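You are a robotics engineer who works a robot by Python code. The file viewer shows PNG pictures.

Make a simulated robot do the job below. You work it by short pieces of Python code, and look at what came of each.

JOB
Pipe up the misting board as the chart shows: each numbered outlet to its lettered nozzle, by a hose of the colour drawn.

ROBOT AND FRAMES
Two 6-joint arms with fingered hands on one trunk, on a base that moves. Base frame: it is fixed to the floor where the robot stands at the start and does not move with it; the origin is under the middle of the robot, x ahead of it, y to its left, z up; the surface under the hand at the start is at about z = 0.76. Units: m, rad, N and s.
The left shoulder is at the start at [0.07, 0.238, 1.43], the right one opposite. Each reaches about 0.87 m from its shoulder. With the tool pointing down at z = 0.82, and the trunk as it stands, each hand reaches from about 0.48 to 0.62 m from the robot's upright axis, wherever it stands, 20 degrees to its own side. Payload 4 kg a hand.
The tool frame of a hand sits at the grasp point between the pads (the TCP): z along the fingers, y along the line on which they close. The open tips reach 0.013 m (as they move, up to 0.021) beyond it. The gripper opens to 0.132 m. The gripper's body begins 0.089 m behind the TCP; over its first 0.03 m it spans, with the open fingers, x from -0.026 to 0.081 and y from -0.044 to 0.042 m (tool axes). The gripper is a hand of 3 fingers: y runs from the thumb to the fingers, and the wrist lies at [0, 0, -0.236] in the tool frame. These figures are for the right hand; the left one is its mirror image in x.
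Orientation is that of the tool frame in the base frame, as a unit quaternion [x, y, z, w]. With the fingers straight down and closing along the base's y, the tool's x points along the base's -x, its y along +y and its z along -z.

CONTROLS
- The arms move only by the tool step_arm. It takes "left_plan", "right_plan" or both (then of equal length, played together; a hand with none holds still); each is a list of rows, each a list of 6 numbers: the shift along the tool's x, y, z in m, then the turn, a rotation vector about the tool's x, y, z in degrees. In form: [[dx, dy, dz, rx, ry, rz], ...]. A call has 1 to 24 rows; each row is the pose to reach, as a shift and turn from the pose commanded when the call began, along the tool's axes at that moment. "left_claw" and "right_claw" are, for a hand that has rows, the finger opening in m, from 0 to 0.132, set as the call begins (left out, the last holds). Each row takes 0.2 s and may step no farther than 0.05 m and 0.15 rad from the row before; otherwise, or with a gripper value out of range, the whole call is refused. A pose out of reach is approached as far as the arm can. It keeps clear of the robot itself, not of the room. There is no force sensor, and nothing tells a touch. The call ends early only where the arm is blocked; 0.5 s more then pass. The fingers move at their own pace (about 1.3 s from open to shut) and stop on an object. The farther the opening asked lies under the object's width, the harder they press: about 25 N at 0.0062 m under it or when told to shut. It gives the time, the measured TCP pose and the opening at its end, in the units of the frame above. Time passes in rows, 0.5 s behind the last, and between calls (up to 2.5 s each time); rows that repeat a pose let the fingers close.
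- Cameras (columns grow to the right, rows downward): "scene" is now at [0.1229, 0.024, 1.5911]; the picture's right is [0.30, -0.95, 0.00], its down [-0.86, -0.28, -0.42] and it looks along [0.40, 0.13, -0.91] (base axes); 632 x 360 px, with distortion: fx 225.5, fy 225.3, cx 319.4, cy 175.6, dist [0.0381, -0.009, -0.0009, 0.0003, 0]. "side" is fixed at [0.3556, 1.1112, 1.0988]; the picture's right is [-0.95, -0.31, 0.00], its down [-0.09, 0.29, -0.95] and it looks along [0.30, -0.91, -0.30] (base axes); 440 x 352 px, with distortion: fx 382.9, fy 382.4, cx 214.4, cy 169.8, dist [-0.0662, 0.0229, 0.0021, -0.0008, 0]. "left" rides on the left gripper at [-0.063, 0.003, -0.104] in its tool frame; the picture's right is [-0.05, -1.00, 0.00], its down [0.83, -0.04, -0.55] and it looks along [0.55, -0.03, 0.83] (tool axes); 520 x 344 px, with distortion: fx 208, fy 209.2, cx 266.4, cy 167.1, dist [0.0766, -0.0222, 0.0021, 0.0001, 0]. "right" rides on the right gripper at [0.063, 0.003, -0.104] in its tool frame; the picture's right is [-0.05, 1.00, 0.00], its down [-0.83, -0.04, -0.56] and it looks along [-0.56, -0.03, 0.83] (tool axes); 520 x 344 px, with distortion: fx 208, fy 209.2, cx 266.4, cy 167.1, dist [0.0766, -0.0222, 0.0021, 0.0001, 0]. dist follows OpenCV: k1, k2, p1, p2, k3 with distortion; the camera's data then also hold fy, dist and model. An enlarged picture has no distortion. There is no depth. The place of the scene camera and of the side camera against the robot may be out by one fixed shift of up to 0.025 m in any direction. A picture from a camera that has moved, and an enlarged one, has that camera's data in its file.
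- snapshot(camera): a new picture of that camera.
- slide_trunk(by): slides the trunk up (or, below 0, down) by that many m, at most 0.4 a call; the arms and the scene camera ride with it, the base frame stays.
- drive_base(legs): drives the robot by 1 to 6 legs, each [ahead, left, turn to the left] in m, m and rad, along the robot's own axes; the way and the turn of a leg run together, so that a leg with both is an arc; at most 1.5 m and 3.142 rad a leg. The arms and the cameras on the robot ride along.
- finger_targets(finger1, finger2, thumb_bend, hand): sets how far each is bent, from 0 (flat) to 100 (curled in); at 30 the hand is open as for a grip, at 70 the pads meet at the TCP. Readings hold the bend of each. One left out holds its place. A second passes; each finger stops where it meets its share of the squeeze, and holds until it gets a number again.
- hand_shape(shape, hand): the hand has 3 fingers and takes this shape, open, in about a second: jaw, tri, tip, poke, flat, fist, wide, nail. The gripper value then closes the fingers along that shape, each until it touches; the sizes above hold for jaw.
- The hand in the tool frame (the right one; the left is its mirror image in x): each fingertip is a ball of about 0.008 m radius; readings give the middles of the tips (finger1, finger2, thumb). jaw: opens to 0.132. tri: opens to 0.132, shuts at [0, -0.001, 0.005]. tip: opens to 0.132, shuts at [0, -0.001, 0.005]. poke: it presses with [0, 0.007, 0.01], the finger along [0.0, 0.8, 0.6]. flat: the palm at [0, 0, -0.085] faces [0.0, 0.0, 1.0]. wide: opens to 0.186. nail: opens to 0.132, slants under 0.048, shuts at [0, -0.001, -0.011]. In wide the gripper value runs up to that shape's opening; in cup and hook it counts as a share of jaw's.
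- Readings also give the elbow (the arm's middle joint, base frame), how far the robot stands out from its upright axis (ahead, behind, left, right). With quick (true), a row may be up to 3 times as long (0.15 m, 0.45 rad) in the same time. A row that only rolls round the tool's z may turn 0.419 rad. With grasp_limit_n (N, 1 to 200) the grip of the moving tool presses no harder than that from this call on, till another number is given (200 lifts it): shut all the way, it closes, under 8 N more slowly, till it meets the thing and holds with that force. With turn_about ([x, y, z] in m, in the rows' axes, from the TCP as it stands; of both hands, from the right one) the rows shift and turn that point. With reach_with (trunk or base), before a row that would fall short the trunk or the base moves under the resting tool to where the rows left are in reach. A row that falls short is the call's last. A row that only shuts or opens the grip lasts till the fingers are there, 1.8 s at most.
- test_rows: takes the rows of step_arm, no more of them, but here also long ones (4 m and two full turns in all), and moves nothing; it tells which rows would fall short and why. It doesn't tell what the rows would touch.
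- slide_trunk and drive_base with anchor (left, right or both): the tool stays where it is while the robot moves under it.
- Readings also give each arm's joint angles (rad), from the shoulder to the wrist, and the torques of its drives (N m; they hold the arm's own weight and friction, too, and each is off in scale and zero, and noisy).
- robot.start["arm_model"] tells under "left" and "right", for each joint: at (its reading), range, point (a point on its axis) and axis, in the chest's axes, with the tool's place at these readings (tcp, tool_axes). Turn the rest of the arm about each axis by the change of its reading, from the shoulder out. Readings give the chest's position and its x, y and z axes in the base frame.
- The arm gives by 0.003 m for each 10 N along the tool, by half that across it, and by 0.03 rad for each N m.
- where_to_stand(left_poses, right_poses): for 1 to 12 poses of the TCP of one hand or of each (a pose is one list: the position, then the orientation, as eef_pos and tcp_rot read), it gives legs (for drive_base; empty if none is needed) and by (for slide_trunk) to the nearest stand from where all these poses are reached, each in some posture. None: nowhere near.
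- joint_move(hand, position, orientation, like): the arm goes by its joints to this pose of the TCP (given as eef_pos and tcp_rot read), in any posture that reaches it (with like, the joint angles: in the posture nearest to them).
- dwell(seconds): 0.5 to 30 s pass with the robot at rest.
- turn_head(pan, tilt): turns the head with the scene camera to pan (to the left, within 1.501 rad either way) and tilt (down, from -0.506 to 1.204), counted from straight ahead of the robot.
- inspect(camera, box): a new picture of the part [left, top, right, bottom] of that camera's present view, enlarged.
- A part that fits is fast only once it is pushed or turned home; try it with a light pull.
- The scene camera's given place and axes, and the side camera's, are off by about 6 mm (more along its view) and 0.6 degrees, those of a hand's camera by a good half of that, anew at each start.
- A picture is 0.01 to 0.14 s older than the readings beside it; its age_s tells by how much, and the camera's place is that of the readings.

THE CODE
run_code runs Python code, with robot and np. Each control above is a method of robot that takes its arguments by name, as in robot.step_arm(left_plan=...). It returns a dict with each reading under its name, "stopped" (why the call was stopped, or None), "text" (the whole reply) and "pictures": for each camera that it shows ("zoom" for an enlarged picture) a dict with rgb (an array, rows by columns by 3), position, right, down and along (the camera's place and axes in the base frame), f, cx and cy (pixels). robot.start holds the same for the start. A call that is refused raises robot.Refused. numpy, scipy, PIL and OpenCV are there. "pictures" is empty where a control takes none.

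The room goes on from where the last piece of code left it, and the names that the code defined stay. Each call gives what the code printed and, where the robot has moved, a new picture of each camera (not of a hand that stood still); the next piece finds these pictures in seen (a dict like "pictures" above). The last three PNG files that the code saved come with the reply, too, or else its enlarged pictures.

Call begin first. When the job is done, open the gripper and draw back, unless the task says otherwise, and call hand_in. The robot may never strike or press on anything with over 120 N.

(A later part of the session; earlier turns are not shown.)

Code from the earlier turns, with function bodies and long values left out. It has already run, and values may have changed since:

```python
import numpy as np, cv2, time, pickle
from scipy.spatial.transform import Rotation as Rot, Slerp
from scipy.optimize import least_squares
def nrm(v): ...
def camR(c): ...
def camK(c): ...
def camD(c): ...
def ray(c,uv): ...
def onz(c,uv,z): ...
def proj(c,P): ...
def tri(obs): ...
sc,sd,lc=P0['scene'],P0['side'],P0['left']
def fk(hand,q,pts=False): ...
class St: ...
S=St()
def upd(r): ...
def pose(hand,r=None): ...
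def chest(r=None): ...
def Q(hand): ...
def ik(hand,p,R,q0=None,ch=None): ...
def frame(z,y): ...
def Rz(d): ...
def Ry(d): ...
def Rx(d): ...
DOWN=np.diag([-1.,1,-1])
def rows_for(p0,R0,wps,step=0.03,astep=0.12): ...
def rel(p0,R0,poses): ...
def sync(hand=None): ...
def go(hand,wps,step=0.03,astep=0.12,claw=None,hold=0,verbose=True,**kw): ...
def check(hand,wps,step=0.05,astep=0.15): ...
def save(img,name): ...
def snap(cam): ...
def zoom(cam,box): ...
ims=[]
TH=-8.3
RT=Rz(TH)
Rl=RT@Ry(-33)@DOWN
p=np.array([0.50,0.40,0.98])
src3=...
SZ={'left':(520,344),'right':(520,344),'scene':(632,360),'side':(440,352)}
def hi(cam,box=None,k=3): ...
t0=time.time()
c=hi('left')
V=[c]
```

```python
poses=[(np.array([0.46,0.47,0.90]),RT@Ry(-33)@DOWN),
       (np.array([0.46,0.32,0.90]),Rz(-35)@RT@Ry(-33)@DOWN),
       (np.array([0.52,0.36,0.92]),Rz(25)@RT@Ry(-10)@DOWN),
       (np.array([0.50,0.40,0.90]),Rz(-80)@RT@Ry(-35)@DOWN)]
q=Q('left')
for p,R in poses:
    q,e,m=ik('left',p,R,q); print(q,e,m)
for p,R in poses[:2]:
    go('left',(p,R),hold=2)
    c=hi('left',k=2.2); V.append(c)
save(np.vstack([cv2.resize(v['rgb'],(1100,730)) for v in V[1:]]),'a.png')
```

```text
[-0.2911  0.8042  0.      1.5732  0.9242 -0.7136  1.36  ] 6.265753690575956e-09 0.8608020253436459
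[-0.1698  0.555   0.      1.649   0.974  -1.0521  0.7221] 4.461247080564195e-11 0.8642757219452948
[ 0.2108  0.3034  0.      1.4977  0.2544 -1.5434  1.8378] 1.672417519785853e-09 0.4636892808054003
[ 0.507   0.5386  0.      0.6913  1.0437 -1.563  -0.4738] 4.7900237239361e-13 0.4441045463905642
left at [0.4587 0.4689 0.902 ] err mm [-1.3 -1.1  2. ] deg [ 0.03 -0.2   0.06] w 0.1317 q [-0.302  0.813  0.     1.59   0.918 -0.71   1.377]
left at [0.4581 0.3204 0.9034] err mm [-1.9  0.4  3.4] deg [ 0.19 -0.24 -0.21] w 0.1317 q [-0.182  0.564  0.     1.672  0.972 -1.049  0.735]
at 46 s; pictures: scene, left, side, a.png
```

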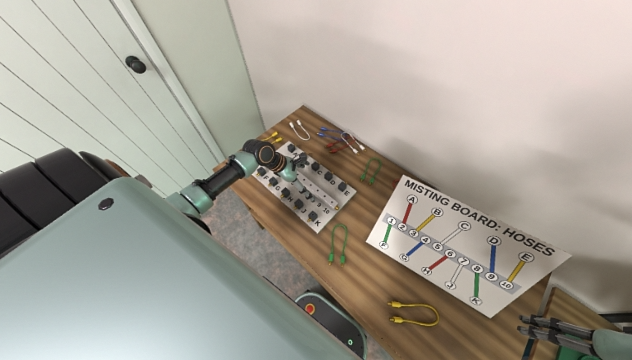

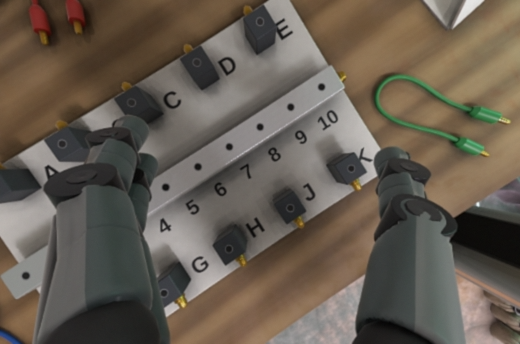

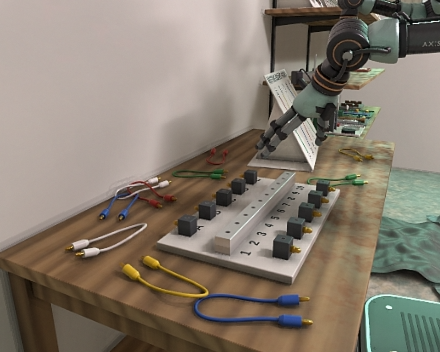

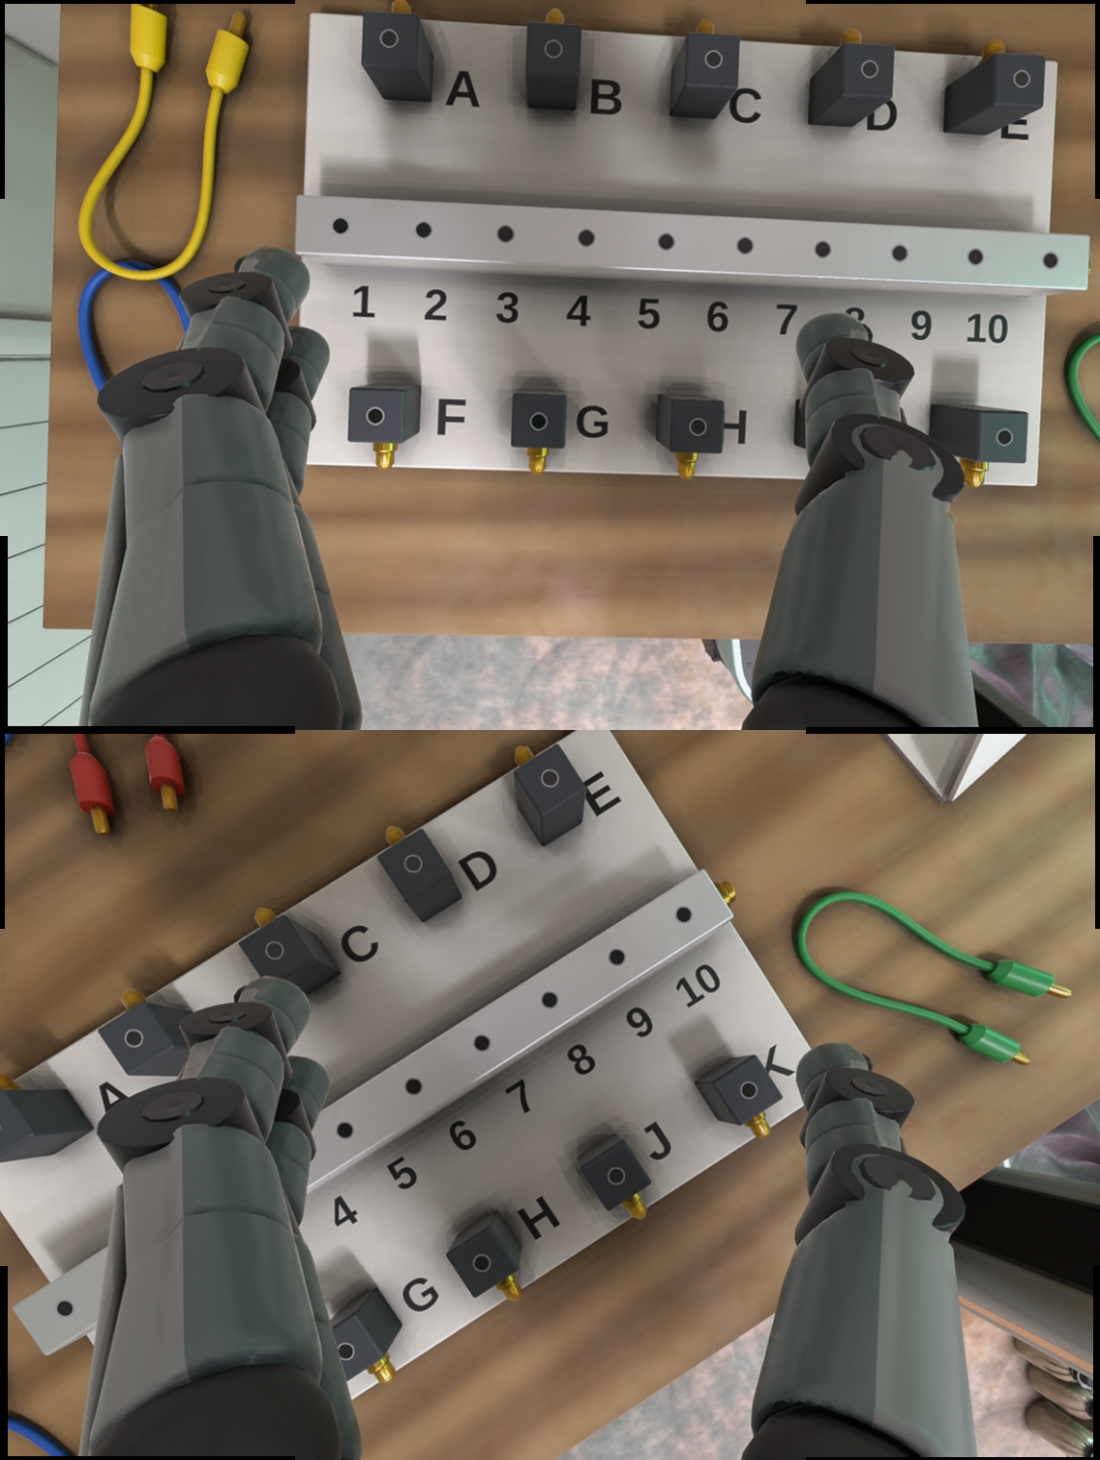

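```python
def sv(i,uv,off=0):
    h,w=V[i]['rgb'].shape[:2]; return (V[i],(uv[0]*w/1100,(uv[1]-off)*h/730))
o5=tri([(V[0],(749,482)),sv(1,(666,241)),sv(2,(345,1130),730)]);print(o5)
o9=tri([(V[0],(1075,495)),sv(1,(975,256)),sv(2,(617,957),730)]);print(o9)
print('C',tri([(V[0],(798,291)),sv(1,(713,58)),sv(2,(274,950),730)]))
print('H',tri([(V[0],(783,674)),sv(1,(697,426)),sv(2,(481,1263),730)]))
print('E',tri([(V[0],(1124,308)),sv(1,(1021,78)),sv(2,(549,778),730)]))
print('K',tri([(V[0],(1107,684)),sv(1,(1004,437)),sv(2,(748,1090),730)]))
print('F',tri([(V[0],(447,664)),sv(1,(374,415))]))
print('A',tri([(V[0],(460,274)),sv(1,(388,38))]))
print('table corner',tri([(V[0],(101,884)),sv(1,(43,627))]))
print('board corner',tri([(V[0],(386,228)),sv(1,(311,13))]))
for p,R in poses[2:]:
    go('left',(p,R),hold=2)
    c=hi('left',k=2.2); V.append(c)
save(np.vstack([cv2.resize(v['rgb'],(1100,730)) for v in V[3:]]),'a.png')
```

```text
(array([0.5027, 0.4129, 0.8076]), [0.0003, 0.0005, 0.0007])
(array([0.4814, 0.2623, 0.8052]), [0.0004, 0.0003, 0.0007])
C (array([0.5872, 0.3819, 0.8072]), [0.0001, 0.0008, 0.0009])
H (array([0.4134, 0.4068, 0.8075]), [0.0004, 0.0003, 0.0006])
E (array([0.566 , 0.2313, 0.8055]), [0.0005, 0.0008, 0.0011])
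K (array([0.3915, 0.256 , 0.8052]), [0.0004, 0.0003, 0.0007])
F (array([0.4349, 0.5557, 0.8111]), [0.0001, 0.0001])
A (array([0.6087, 0.5326, 0.8068]), [0.0006, 0.0006])
table corner (array([0.3234, 0.7859, 0.7462]), [0.0005, 0.0005])
board corner (array([0.6461, 0.5792, 0.7769]), [0.0006, 0.0006])
left at [0.5201 0.3602 0.9234] err mm [0.1 0.2 3.4] deg [ 0.15  0.05 -0.07] w 0.1317 q [ 0.208  0.304  0.     1.513  0.251 -1.552  1.84 ]
left at [0.4992 0.3995 0.9009] err mm [-0.8 -0.5  0.9] deg [-0.05 -0.05 -0.24] w 0.1317 q [ 0.489  0.543  0.     0.728  1.054 -1.571 -0.461]
at 53 s; pictures: scene, left, side, a.png
```

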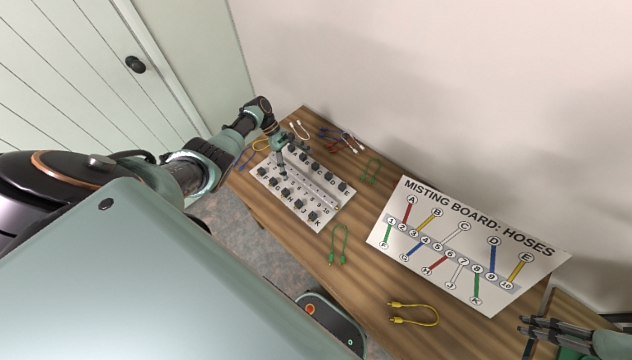

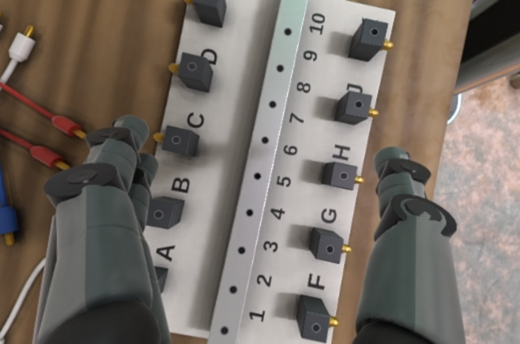

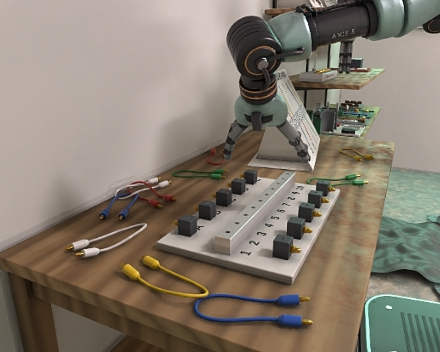

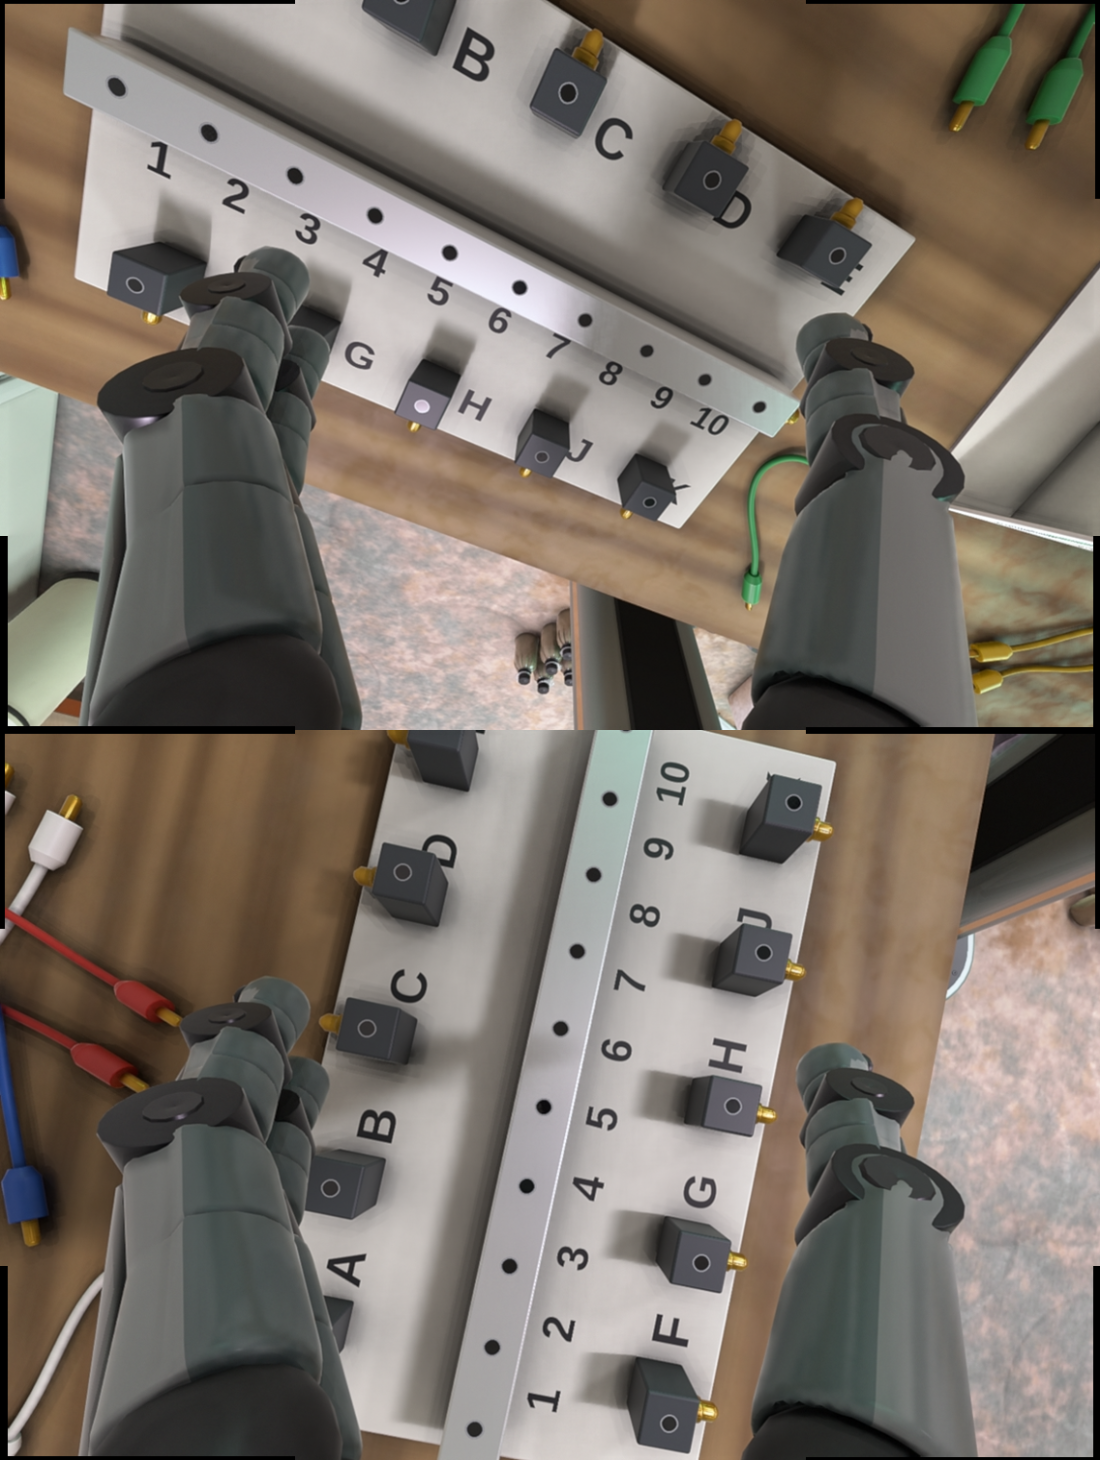

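```python
src4=r'''
from scipy import ndimage as ndi
NAMES=[str(i) for i in range(1,11)]+list('ABCDEFGHJK')
def board_pts(b):
    x,y,z,th,pitch,npitch,off,dz=b
    R=Rz(th); P={}
    for i in range(10): P[str(i+1)]=np.array([x,y,z])+R@np.array([0,(4.5-i)*pitch,0])
    for i,n in enumerate('ABCDE'): P[n]=np.array([x,y,z+dz])+R@np.array([off,(2-i)*npitch,0])
    for i,n in enumerate('FGHJK'): P[n]=np.array([x,y,z+dz])+R@np.array([-off,(2-i)*npitch,0])
    return P
def rectify(c,P,half,res,ax=None):
    ax=np.eye(3) if ax is None else ax
    n=int(round(half/res)); g=np.arange(-n,n+1)*res
    X,Y=np.meshgrid(g,g); W=np.asarray(P)+X[...,None]*ax[:,0]+Y[...,None]*ax[:,1]
    Qc=(W-np.array(c['position']))@camR(c)
    if 'dist' in c: uv=proj(c,W.reshape(-1,3)).reshape(2*n+1,2*n+1,2)
    else: uv=np.stack([c['f']*Qc[...,0]/Qc[...,2]+c['cx'],c['f']*Qc[...,1]/Qc[...,2]+c['cy']],-1)
    return cv2.remap(c['rgb'],uv[...,0].astype(np.float32),uv[...,1].astype(np.float32),cv2.INTER_CUBIC),g
def find_hole(c,P,search=0.006,r0=0.0035):
    res=0.0001; im,g=rectify(c,P,search+0.006,res)
    G=ndi.gaussian_filter(np.log(im.astype(np.float32).mean(2)+15),2.0); gy,gx=np.gradient(G)
    mag=np.hypot(gx,gy); s=np.tanh(mag/0.02)/(mag+1e-9); gx=(gx*s).astype(np.float32); gy=(gy*s).astype(np.float32)
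    k=np.arange(-50,51)*res; X,Y=np.meshgrid(k,k); r=np.hypot(X,Y)+1e-9
    w=np.exp(-((r-r0)/0.0003)**2/2); w/=w.sum()
    sc=cv2.filter2D(gx,-1,(w*X/r).astype(np.float32))+cv2.filter2D(gy,-1,(w*Y/r).astype(np.float32))
    X,Y=np.meshgrid(g,g); sc[np.hypot(X,Y)>search]=-1
    j,i=np.unravel_index(np.argmax(sc),sc.shape)
    Pn=np.asarray(P)+np.array([g[i],g[j],0])
    return proj(c,Pn),float(sc[j,i]),Pn
def holes_in(c,H,search=0.006,thr=0.4,names=None):
    out={}
    for n,P in H.items():
        if names and n not in names: continue
        if (P-c['position'])@c['along']<0.03: continue
        uv=proj(c,P); h,w=c['rgb'].shape[:2]
        if not(15<uv[0]<w-15 and 15<uv[1]<h-15): continue
        uv,s,Pn=find_hole(c,P,search)
        if s>thr: out[n]=(uv,s,Pn)
    return out
'''
open('lib4.py','w').write(src4); exec(src4)
b0=[0.5003,0.3947,0.807,-8.1,0.038,0.076,0.088,0]
H=board_pts(b0)
OBS=[]
for c in V:
    o=holes_in(c,H,0.007,thr=0.0); OBS.append(o)
    print({n:(round(v[1],2),tuple(np.round((v[2]-H[n])[:2]*1000,1).tolist())) for n,v in o.items()})
```

```text
{'1': (0.42, (1.5, -0.4)), '2': (0.98, (-0.5, 0.1)), '3': (0.99, (-0.5, -0.1)), '4': (0.99, (-0.5, -0.3)), '5': (0.99, (-0.5, -0.3)), '6': (0.99, (-0.5, -0.3)), '7': (0.99, (-0.5, -0.3)), '8': (0.99, (-0.5, -0.2)), '9': (0.99, (-0.5, 0.1)), '10': (0.25, (-2.9, -1.5)), 'A': (0.75, (-0.1, 0.2)), 'B': (0.73, (-0.3, -0.2)), 'C': (0.69, (-0.5, -0.3)), 'D': (0.69, (-0.7, -0.2)), 'E': (0.68, (-0.8, 0.3)), 'F': (0.78, (-0.8, 0.4)), 'G': (0.76, (-0.7, -0.1)), 'H': (0.74, (-0.6, -0.3)), 'J': (0.74, (-0.4, -0.3)), 'K': (0.73, (-0.2, 0.1))}
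{'1': (0.96, (-0.4, -0.9)), '2': (0.97, (-0.6, -1.0)), '3': (0.99, (-0.6, -1.0)), '4': (0.99, (-0.7, -0.8)), '5': (0.99, (-0.8, -0.6)), '6': (0.99, (-0.8, -0.3)), '7': (0.99, (-0.9, 0.1)), '8': (0.99, (-0.9, 0.6)), '9': (0.99, (-0.9, 1.1)), '10': (0.99, (-0.9, 1.8)), 'A': (0.69, (-0.7, -1.1)), 'B': (0.65, (-1.1, -0.9)), 'C': (0.64, (-1.4, -0.4)), 'D': (0.62, (-1.6, 0.6)), 'E': (0.59, (-1.8, 1.8)), 'F': (0.75, (-0.5, -0.8)), 'G': (0.73, (-0.4, -0.9)), 'H': (0.69, (-0.4, -0.6)), 'J': (0.35, (5.4, -2.2)), 'K': (0.69, (-0.1, 1.1))}
{'1': (0.96, (1.2, 1.1)), '2': (0.27, (3.3, 5.8)), '3': (0.16, (6.9, -1.1)), '4': (0.24, (-6.2, -1.7)), '5': (0.99, (0.8, -0.3)), '6': (0.99, (0.8, -0.4)), '7': (0.99, (0.7, -0.5)), '8': (0.99, (0.6, -0.4)), '9': (0.99, (0.6, -0.3)), '10': (0.99, (0.6, 0.0)), 'B': (0.74, (1.4, 0.1)), 'C': (0.71, (1.0, -0.4)), 'D': (0.69, (0.7, -0.5)), 'E': (0.68, (0.4, -0.3)), 'F': (0.06, (-5.3, -1.6)), 'G': (0.71, (0.6, 0.1)), 'H': (0.74, (0.7, -0.3)), 'J': (0.71, (0.8, -0.4)), 'K': (0.73, (0.9, -0.1))}
{'1': (0.96, (-0.3, -1.3)), '2': (0.97, (-0.5, -1.5)), '3': (0.99, (-0.6, -1.6)), '4': (0.99, (-0.8, -1.6)), '5': (0.99, (-0.8, -1.6)), '6': (1.0, (-0.9, -1.5)), '7': (0.99, (-1.0, -1.3)), '8': (0.99, (-1.1, -1.0)), '9': (0.99, (-1.2, -0.7)), '10': (1.0, (-1.3, -0.3)), 'C': (0.71, (-1.2, -1.9)), 'D': (0.7, (-1.6, -1.4)), 'E': (0.67, (-1.9, -0.5)), 'F': (0.75, (-0.7, -0.6)), 'G': (0.38, (-0.2, -6.5)), 'H': (0.16, (-2.6, 6.3)), 'J': (0.76, (-0.9, -0.8)), 'K': (0.74, (-1.0, -0.4))}
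{'1': (0.96, (2.2, -2.6)), '2': (0.97, (2.1, -2.6)), '3': (0.98, (2.1, -2.6)), '4': (0.98, (2.1, -2.4)), '5': (0.98, (2.1, -2.2)), '6': (0.99, (2.1, -2.0)), '7': (0.99, (2.1, -1.7)), '8': (0.99, (2.2, -1.3)), '9': (0.99, (2.2, -1.0)), 'A': (0.3, (-6.5, 0.1)), 'B': (0.72, (2.0, -2.3)), 'C': (0.69, (1.9, -2.2)), 'D': (0.69, (1.7, -1.8)), 'F': (0.68, (2.6, -3.1)), 'G': (0.72, (2.8, -2.8)), 'H': (0.74, (2.9, -2.1)), 'J': (0.71, (3.1, -1.3)), 'K': (0.67, (3.4, -0.4))}
at 53 s; pictures: none, as the robot has not moved
```

```python
src5=r'''
CAL={'left':np.zeros(6),'right':np.zeros(6),'side':np.zeros(6),'scene':np.zeros(6)}
def corr(c,d):
    R=camR(c); c2=dict(c); c2['position']=np.array(c['position'])+R@d[:3]
    R2=R@Rot.from_rotvec(d[3:]).as_matrix(); c2['right'],c2['down'],c2['along']=R2.T
    return c2
def bundle(views,obs,b0,sp=0.0005,sr=0.0015,fixb=False):
    cams=sorted(set(v['cam'] for v in views)); nb=8; nc=6*len(cams)
    def f(x):
        b=x[:nb]; H=board_pts(b); res=[]
        for i,(c,o) in enumerate(zip(views,obs)):
            k=cams.index(c['cam']); d=x[nb+6*k:nb+6*k+6]; e=x[nb+nc+6*i:nb+nc+6*i+6]
            c2=corr(corr(c,d),e); ns=list(o)
            res.append(((np.atleast_2d(proj(c2,[H[n] for n in ns]))-np.array([o[n][0] for n in ns]))/0.3).ravel())
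            res.append(np.r_[e[:3]/sp,e[3:]/sr])
        for k in range(len(cams)):
            d=x[nb+6*k:nb+6*k+6]; res.append(np.r_[d[:3]/0.005,d[3:]/0.01])
        return np.concatenate(res)
    x0=np.r_[b0,np.zeros(nc+6*len(views))]
    s=least_squares(f,x0,x_scale=np.r_[[1e-3]*3,0.1,[1e-3]*4,np.ones(nc+6*len(views))*1e-3],loss='soft_l1')
    x=s.x; cov=np.linalg.pinv(s.jac.T@s.jac)
    print('rms',np.sqrt(np.mean(s.fun**2)),'board',x[:nb],'sd',np.sqrt(np.diag(cov))[:nb])
    cal={}
    for k,cn in enumerate(cams):
        d=x[nb+6*k:nb+6*k+6]; cal[cn]=d; print(cn,d[:3]*1000,np.degrees(d[3:]),'sd',np.sqrt(np.diag(cov))[nb+6*k:nb+6*k+3]*1000)
    for i in range(len(views)):
        e=x[nb+nc+6*i:nb+nc+6*i+6]; print('  view',i,e[:3]*1000,np.degrees(e[3:]))
    return x[:nb],cal
'''
open('lib5.py','w').write(src5); exec(src5)
OBS=[{n:v for n,v in o.items() if v[1]>0.55} for o in OBS]
b1,cal=bundle(V,OBS,b0)
```

```text
rms 0.31297967976721575 board [ 0.5003  0.3915  0.8054 -8.2994  0.038   0.076   0.088   0.0001] sd [0.0005 0.0005 0.002  0.186  0.0002 0.0004 0.0004 0.0001]
left [ 0.4756 -0.4268  0.9191] [0.1102 0.418  0.1669] sd [0.501  0.4632 2.1462]
  view 0 [ 0.0001 -0.049   0.7459] [-0.0396  0.0059  0.0402]
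  view 1 [-0.0343 -0.023   0.0792] [ 0.0307 -0.0172  0.0068]
  view 2 [ 0.5728 -0.1549  0.3255] [ 0.0003 -0.0277  0.0148]
  view 3 [-0.2675  0.103  -0.5217] [-0.0081  0.0016 -0.0614]
  view 4 [-0.1043  0.1177 -0.6496] [ 0.0176  0.0502 -0.0041]
at 53 s; pictures: none, as the robot has not moved
```

```python
CAL['left']=cal['left']; BP=b1.copy(); H=board_pts(BP)
O=np.array([BP[0],BP[1],0]); RT=Rz(BP[3])
def W(u,v,z): return O+RT@np.array([u,v,z])
def B(p): return (np.asarray(p)-O)@RT
go('left',[(np.array([0.50,0.42,0.96]),RT@Ry(-33)@DOWN),(np.array([0.36,0.55,0.96]),RT@Ry(-25)@DOWN)])
c=hi('left',k=1.6); save(c['rgb'],'a.png')
for uv in [(215,204),(238,214),(385,290),(410,300),(300,262),(358,280),(289,271)]:
    print(uv,B(onz(sc,uv,0.0)),B(onz(sc,uv,0.25)))
print(B([0,0,0]))
z=zoom('scene',[200,170,400,300])
```

```text
left at [0.409  0.503  0.9617] err mm [ 49.  -47.    1.7] deg [-0.7  -2.69 -0.04] w 0.1317 q [-0.859  1.585  0.     1.787  1.025 -0.267  2.035]
(215, 204) [-0.1962  0.4889  0.    ] [-0.2157  0.3463  0.25  ]
(238, 214) [-0.1859  0.2962  0.    ] [-0.2071  0.1839  0.25  ]
(385, 290) [-0.1856 -0.8084  0.    ] [-0.2068 -0.7471  0.25  ]
(410, 300) [-0.1693 -0.9619  0.    ] [-0.193  -0.8765  0.25  ]
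(300, 262) [-0.2762 -0.2554  0.    ] [-0.2832 -0.281   0.25  ]
(358, 280) [-0.2079 -0.6371  0.    ] [-0.2256 -0.6027  0.25  ]
(289, 271) [-0.3549 -0.2169  0.    ] [-0.3495 -0.2486  0.25  ]
[-0.4386 -0.4597  0.    ]
at 57 s; pictures: scene, left, side, a.png
```

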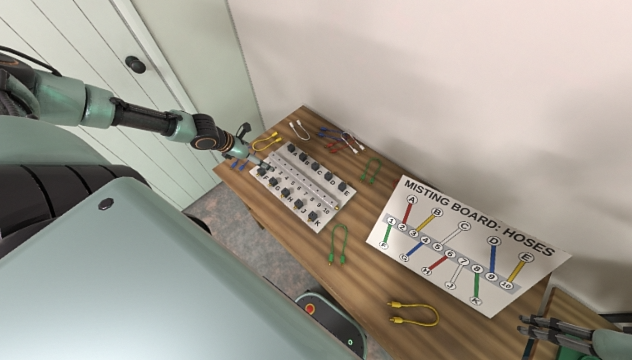

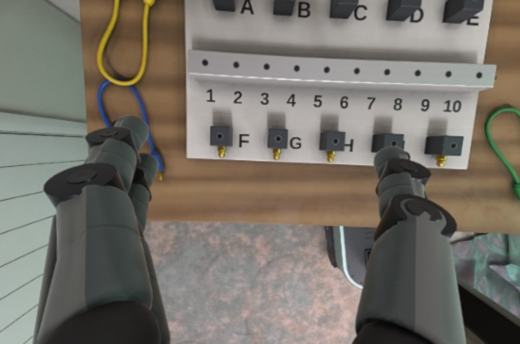

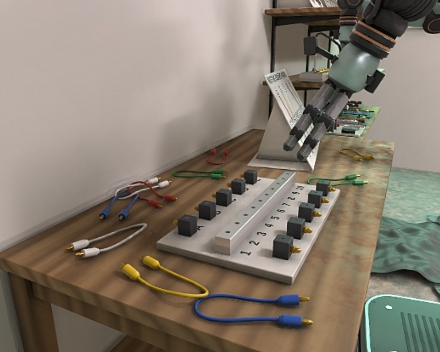

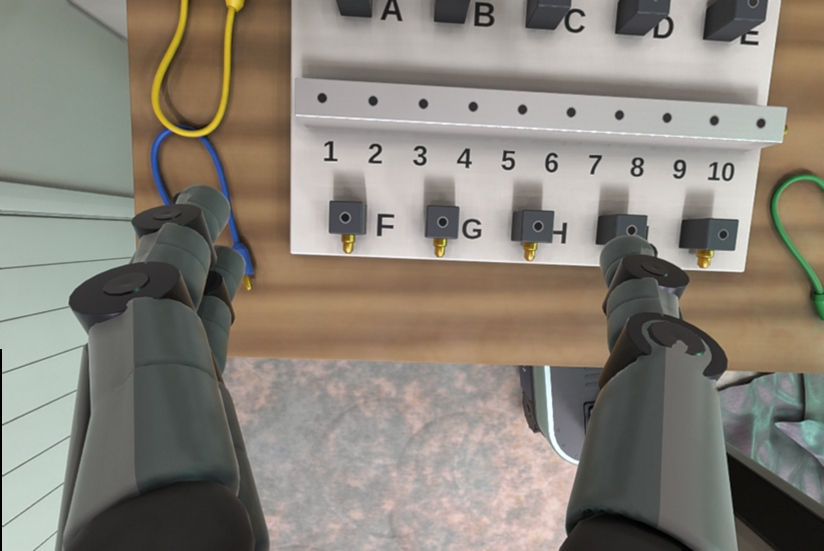

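```python
print(S.r['text']); print(S.r.keys())
print(check('left',(np.array([0.36,0.55,0.96]),RT@Ry(-25)@DOWN)))
sync()
print(robot.test_rows(left_plan=[[0,0,-0.01,0,0,0]])['text'])
```

```text
t: 56.9
left_eef_pos: [0.409, 0.503, 0.9617]
left_tcp_rot: [0.07, 0.968, -0.02, 0.239]
left_width: 0.1317
left_shape: jaw
left_bend: [30.0, 30.0, 29.0]
left_fingertips: [[-0.0115, 0.0729, 0.0055], [0.0121, 0.0728, 0.0062], [0.0004, -0.0749, 0.0035]]
left_joint angles: [-0.859, 1.585, 0.0, 1.787, 1.025, -0.267, 2.035]
left_joint torques: [6.15, 8.54, 0.34, -0.83, -0.31, 0.24, 0.04]
left_elbow: [0.0915, 0.5538, 1.4086]
left hand out of reach, approached as far as the arm can: row 17 (row 17: the arm can't take that pose from this posture; short by 0.014 m and 0.017 rad)
right_eef_pos: [0.3719, -0.3801, 1.0283]
right_tcp_rot: [0.0, 1.0, 0.0, -0.001]
right_width: 0.132
right_shape: jaw
right_bend: [30.0, 30.0, 30.0]
right_fingertips: [[0.0119, 0.0739, 0.005], [-0.0122, 0.0731, 0.0046], [0.0002, -0.0748, 0.0029]]
right_joint angles: [-0.131, 0.859, 0.0, 2.096, 0.874, -1.785, -1.173]
right_joint torques: [4.89, 10.16, -0.34, 4.28, 0.17, 0.0, -0.02]
right_elbow: [0.0717, -0.4788, 1.2168]
left joints allow a turn about the tool's z of: [5.236, -1.047]
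trunk travel left (down, up): [-0.875, 0.065]
robot x, y, heading: [-0.0039, 0.0007, -0.001]
stands out: [0.444, 0.235, 0.622, 0.559]
chest position: [0.0026, 0.0002, 1.4287]
chest axes: [[1.0, -0.0001, -0.0018], [0.0001, 1.0, -0.0001], [0.0018, 0.0001, 1.0]]
head pan, tilt: [0.6, 1.002]
dict_keys(['stopped', 'text', 't', 'left_eef_pos', 'left_tcp_rot', 'left_width', 'left_shape', 'left_bend', 'left_fingertips', 'left_joint angles', 'left_joint torques', 'left_elbow', 'right_eef_pos', 'right_tcp_rot', 'right_width', 'right_shape', 'right_bend', 'right_fingertips', 'right_joint angles', 'right_joint torques', 'right_elbow', 'trunk travel left (down, up)', 'robot x, y, heading', 'stands out', 'chest position', 'chest axes', 'head pan, tilt', 'pictures', 'arm_model', "right joints allow a turn about the tool's z of", "left joints allow a turn about the tool's z of", 'left hand out of reach, approached as far as the arm can'])
((0.026602030330956438, 0.2519326212366909), array([-0.9   ,  1.5709,  0.    ,  1.6271,  1.6605, -0.2794,  1.3664]))
left hand would fall short: row 1 (row 1: the arm can't take that pose from this posture; short by 0.01 m and 0.0 rad; the last pose is in reach with the trunk moved by 0.05 m; with reach_with the robot looks for a place from which the rows are in reach)
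left fingertips at the last pose, as now bent (base frame): [[0.429, 0.574, 0.971], [0.408, 0.577, 0.96], [0.395, 0.43, 0.967]]
at 57 s; pictures: scene, side
```

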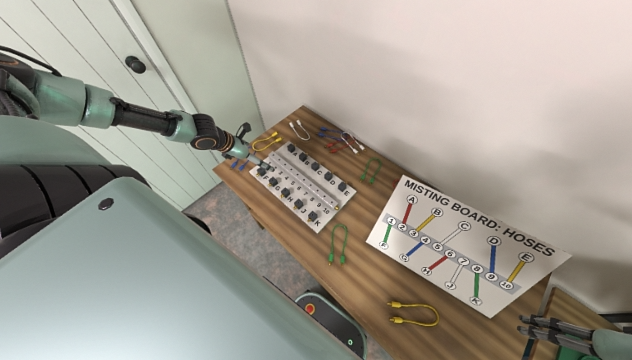

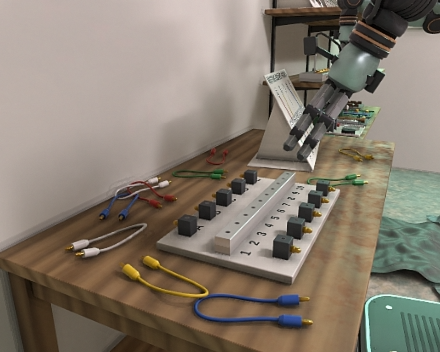

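```python
src6=r'''
def upd(r):
    d={k:v for k,v in S.r.items() if 'out of reach' not in k}; d.update(r); S.r=d; return r
class MoveErr(Exception): pass
def plan_ok(hand,ps,q=None,ch=None):
    q=Q(hand) if q is None else q; we,wm,wj=0,9,0
    for p,R in ps:
        q2,e,m=ik(hand,p,R,q,ch); we=max(we,e); wm=min(wm,m); wj=max(wj,np.abs(q2-q).max()); q=q2
    return we,wm,wj,q
def go(hand,wps,step=0.03,astep=0.12,claw=None,hold=0,verbose=True,force=False,**kw):
    if isinstance(wps,tuple): wps=[wps]
    p0,R0=S.cmd[hand]
    ps=rows_for(p0,R0,wps,step,astep)
    if not force:
        we,wm,wj,q=plan_ok(hand,ps)
        if we>0.001 or wj>0.7: raise MoveErr(f'{hand} unreachable err {we:.4f} margin {wm:.3f} jump {wj:.2f} q {q}')
    ps+= [ps[-1]]*hold
    while ps:
        ch,ps=ps[:24],ps[24:]
        a={hand+'_plan':rel(p0,R0,ch)}
        if claw is not None: a[hand+'_claw']=float(claw); claw=None
        r=upd(robot.step_arm(**a,**kw)); S.last=r
        p0,R0=ch[-1]; S.cmd[hand]=(p0,R0)
        bad=[k+': '+str(v) for k,v in r.items() if 'out of reach' in k or 'block' in k or 'short' in k]
        if r['stopped'] or bad:
            sync(hand); raise MoveErr(f"STOPPED {r['stopped']} {bad} at {pose(hand)[0]}")
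    pm,Rm=pose(hand)
    if verbose: print(hand,'B',B(pm),'err mm',np.round((pm-p0)@RT*1000,1),'deg',np.round(np.degrees(Rot.from_matrix(Rm@R0.T).as_rotvec())@RT,2),'w',r[hand+'_width'],'q',np.round(Q(hand),2))
    return r
def base(): return np.array(S.r['robot x, y, heading'],float)
def drive_to(u,v,hd=0.,**kw):
    x,y,h=base(); t=W(u,v,0); dh=np.radians(BP[3]+hd)-h
    d=Rz(-np.degrees(h))@np.array([t[0]-x,t[1]-y,0])
    legs=[]
    if abs(dh)>0.02: 
        legs.append([0,0,float(dh)]); d=Rz(-np.degrees(dh))@d
    legs.append([float(d[0]),float(d[1]),0.])
    r=upd(robot.drive_base(legs=legs,**kw)); 
    if r['stopped']: print('DRIVE STOPPED',r['stopped'])
    sync(); x,y,h=base(); print('base B',B([x,y,0])[:2],'hd',round(np.degrees(h)-BP[3],2))
    return r
def chest_at(u,v,hd=0.,z=1.4287):
    return W(u,v,z)+Rz(BP[3]+hd)@np.array([0.006,0,0]), Rz(BP[3]+hd)
'''
open('lib6.py','w').write(src6); exec(src6)
go('left',[(np.array([0.47,0.45,0.98]),Ry(-25)@DOWN),(np.array([0.46,0.30,0.98]),Ry(-20)@DOWN)],force=True)
x,y,h=base()
r=upd(robot.drive_base(legs=[[0.0,0.2,0.0]])); print(r['stopped'],base())
drive_to(-0.45,-0.10)
upd(robot.turn_head(pan=0.0,tilt=1.1))
print(S.r['text'])
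```

```text
left B [-0.0253 -0.0969  0.9816] err mm [ 1.4 -0.5  1.6] deg [ 0.53 -0.21 -0.15] w 0.1317 q [-0.09  0.3   0.    2.03  0.26 -1.56  1.7 ]
None [ 0.0006  0.1991 -0.002 ]
base B [-0.4491 -0.101 ] hd 0.05
t: 65.3
left_eef_pos: [0.5398, 0.5863, 0.9795]
left_tcp_rot: [0.074, 0.981, -0.01, 0.176]
left_width: 0.1317
left_shape: jaw
left_bend: [30.0, 30.0, 29.0]
left_fingertips: [[-0.0115, 0.0729, 0.0055], [0.0121, 0.0728, 0.0062], [0.0004, -0.0749, 0.0035]]
left_joint angles: [-0.089, 0.302, 0.0, 2.025, 0.267, -1.564, 1.696]
left_joint torques: [6.61, 2.88, 0.27, 4.93, -0.17, 0.25, -0.02]
left_elbow: [0.161, 0.6774, 1.1257]
right_eef_pos: [0.3519, -0.074, 1.0286]
right_tcp_rot: [0.072, 0.997, 0.0, 0.0]
right_width: 0.132
right_shape: jaw
right_bend: [30.0, 30.0, 30.0]
right_fingertips: [[0.0119, 0.0739, 0.005], [-0.0122, 0.0731, 0.0046], [0.0002, -0.0748, 0.0029]]
right_joint angles: [-0.134, 0.86, 0.0, 2.098, 0.873, -1.78, -1.171]
right_joint torques: [5.3, 9.83, -0.42, 4.28, 0.08, -0.1, -0.08]
right_elbow: [0.0401, -0.1291, 1.2191]
trunk travel left (down, up): [-0.876, 0.064]
robot x, y, heading: [0.0412, 0.3563, -0.144]
stands out: [0.5, 0.261, 0.394, 0.56]
chest position: [0.042, 0.3564, 1.4292]
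chest axes: [[0.9894, -0.1452, -0.0015], [0.1452, 0.9894, 0.0005], [0.0014, -0.0007, 1.0]]
head pan, tilt: [0.0, 1.098]
at 65 s; pictures: scene, right, left, side
```

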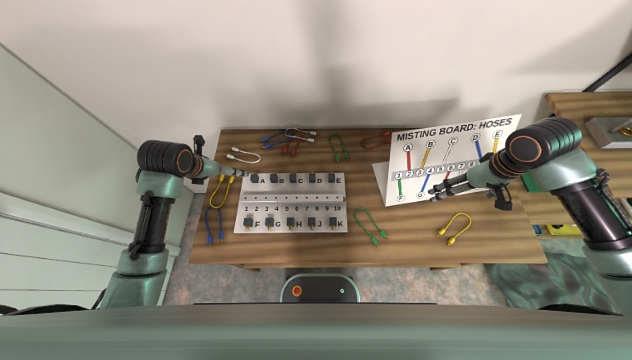

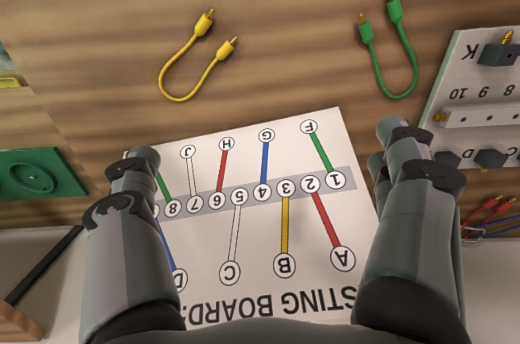

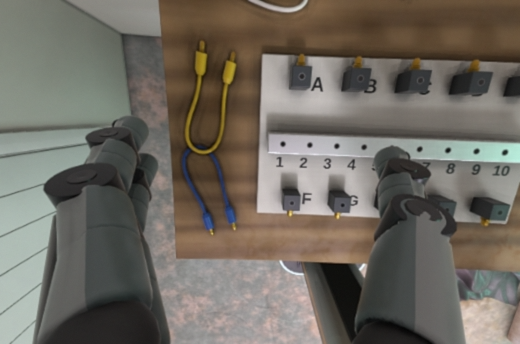

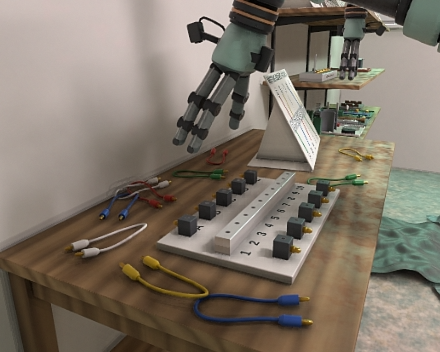

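```python
def addview(cam,k=2.2):
    c=hi(cam,k=k); o=holes_in(corr(c,CAL[cam]),H,0.007,thr=0.55)
    print(cam,len(o),np.round(np.mean([(v[2]-H[n])@RT for n,v in o.items()],0)*1000,1) if o else None)
    if len(o)>=5: V.append(c); OBS.append(o)
    return c
c=addview('left')
def Rt(az,tilt,roll=0):
    """tool z tilted from straight down by tilt toward azimuth az (board frame); roll about the tool z"""
    return RT@Rz(az)@Ry(-tilt)@DOWN@Rz(roll)
for p,R in [(W(0.0,0.10,0.88),Rt(-50,60)),(W(0.1,0.05,0.90),Rt(0,0,30)),(W(-0.08,0.1,0.87),Rt(-20,55))]:
    try:
        go('left',[(p+[0,0,0.03],R),(p,R)],hold=1); c=addview('left')
    except MoveErr as e: print(e)
go('left',[(W(0.0,0.15,0.95),Rt(-20,40)),(W(0.03,0.25,0.98),Rt(0,20))])
b1,cal=bundle(V,OBS,BP)
```

```text
left 15 [-0.7 -0.4  0. ]
left B [-0.001   0.0988  0.8794] err mm [-1.  -1.2 -0.6] deg [-0.14 -0.11  0.07] w 0.1317 q [-0.24  0.32  0.    1.48  1.49 -0.84  0.01]
left 15 [ 0.1 -0.6  0. ]
left B [0.1007 0.0468 0.8998] err mm [ 0.7 -3.2 -0.2] deg [0.16 0.2  0.02] w 0.1317 q [ 0.45 -0.18  0.    1.14 -0.17 -1.6   1.12]
left 15 [-0.9 -0.5  0. ]
STOPPED None ["left hand out of reach, approached as far as the arm can: row 1 (row 1: the arm would meet the robot's body; short by 0.011 m and 0.052 rad)"] at [0.5935 0.4277 0.9017]
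left B [0.0334 0.2526 0.9775] err mm [ 3.4  2.6 -2.5] deg [-0.31  0.35 -0.02] w 0.1317 q [-0.03  0.49  0.    1.9   0.46 -1.48  1.73]
rms 0.38739123293738664 board [ 0.5002  0.3916  0.8061 -8.1595  0.0379  0.0757  0.0877  0.    ] sd [0.0004 0.0004 0.0008 0.0945 0.0001 0.0002 0.0002 0.0001]
left [ 0.4424 -0.3407  1.276 ] [0.1167 0.4379 0.017 ] sd [0.4467 0.3807 0.9941]
  view 0 [ 0.0348 -0.0561  0.9948] [-0.0414 -0.0061  0.0503]
  view 1 [ 0.4009 -0.083   0.0126] [ 0.0275 -0.0262  0.0187]
  view 2 [ 0.2877 -0.3181  0.2287] [-0.0017 -0.0494  0.0243]
  view 3 [-0.503   0.0913 -0.5078] [-0.0124  0.0274 -0.0423]
  view 4 [-0.0003  0.0006 -0.7441] [0.0171 0.0384 0.0055]
  view 5 [ 0.0479  0.1334 -0.6822] [ 0.0249 -0.0054 -0.0042]
  view 6 [-0.1768  0.2166  0.1192] [ 0.0112  0.0664 -0.0585]
  view 7 [-0.1221 -0.0155  0.6844] [-0.0252 -0.0278  0.0004]
at 74 s; pictures: scene, left, side, 144_zoom.png, 145_zoom.png, 146_zoom.png
```

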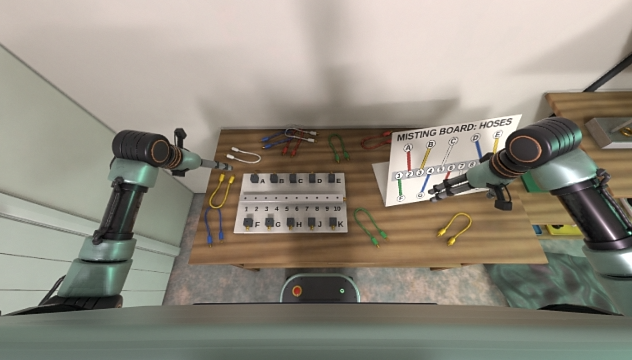

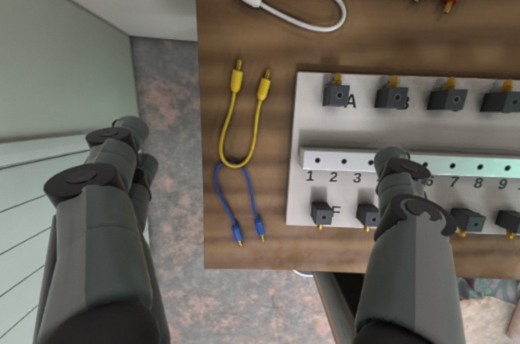

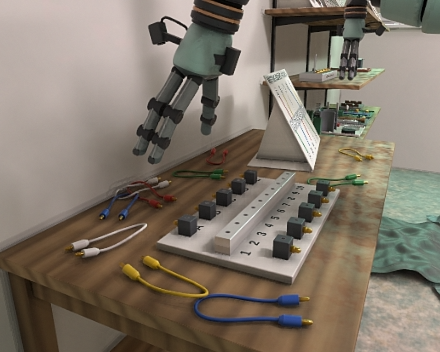

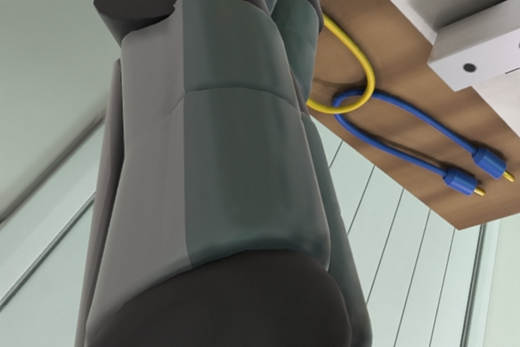

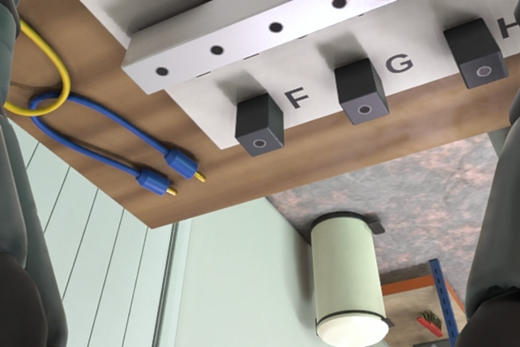

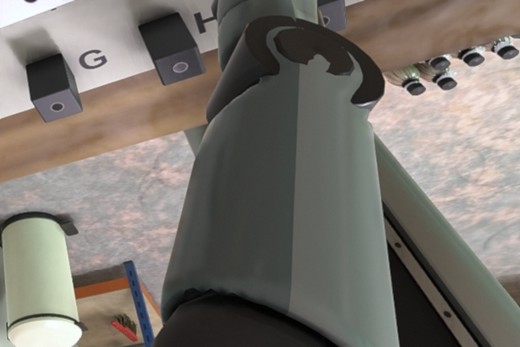

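```python
src5=src5.replace("        for k in range(len(cams)):\n","        res.append((b[4:8]-np.array([0.038,0.076,0.088,0]))/2e-5)\n        for k in range(len(cams)):\n"); open('lib5.py','w').write(src5); 
_c=CAL; exec(src5); CAL=_c; CAL['left']=cal['left']
ps=[(W(-0.06,-0.25,1.0),Rt(0,0)),(W(-0.08,-0.22,0.90),Rt(0,0)),(W(-0.03,-0.15,0.90),Rt(90,20,-90-45)),(W(0.0,-0.08,0.89),Rt(90,40,180)),(W(-0.03,-0.08,0.88),Rt(60,55,180))]
q=Q('right')
for p,R in ps:
    q,e,m=ik('right',p,R,q); print(np.round(q,2),round(e,4),round(m,2))
go('right',ps[:2],hold=1); c=addview('right')
go('right',ps[2],hold=1); c=addview('right')
```

```text
[-0.01 -0.4   0.    2.03 -0.42 -1.99 -1.75] 0.0064 0.0
[-0.14 -0.4   0.    1.82 -0.37 -1.68 -1.67] 0.0096 0.0
[ 0.01 -0.34  0.    1.64  0.01 -1.65  0.79] 0.0 0.06
[ 0.13 -0.26  0.    1.35  0.44 -1.47 -0.01] 0.0 0.14
[-0.24 -0.26  0.    1.56  0.74 -1.    0.09] 0.0 0.14
Traceback (most recent call last):
  File "code19", line 7, in <module>
    go('right',ps[:2],hold=1); c=addview('right')
    ~~^^^^^^^^^^^^^^^^^^^^^^^
MoveErr: right unreachable err 0.0182 margin 0.000 jump 0.33 q [-0.1386 -0.4014  0.      1.8185 -0.3685 -1.6766 -1.665 ]
at 74 s; pictures: none, as the robot has not moved
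```

```python
go('left',[(W(0.06,0.28,0.90),Rt(0,33)),(W(0.06,0.28,0.83),Rt(0,33))],hold=1)
c=hi('left',box=[190,40,350,160],k=5); c=corr(c,CAL['left']); cy1=c
save(c['rgb'],'a.png'); print(c['rgb'].shape,c['f'],B(c['position']))
```

```text
left B [0.0636 0.2822 0.8267] err mm [ 3.6  2.2 -3.3] deg [-0.27  0.25 -0.15] w 0.1317 q [-0.04  0.36  0.    1.36  0.44 -0.76  1.46]
(596, 799, 3) 1050.75 [0.0613 0.2855 0.9469]
at 76 s; pictures: scene, left, side, a.png
```

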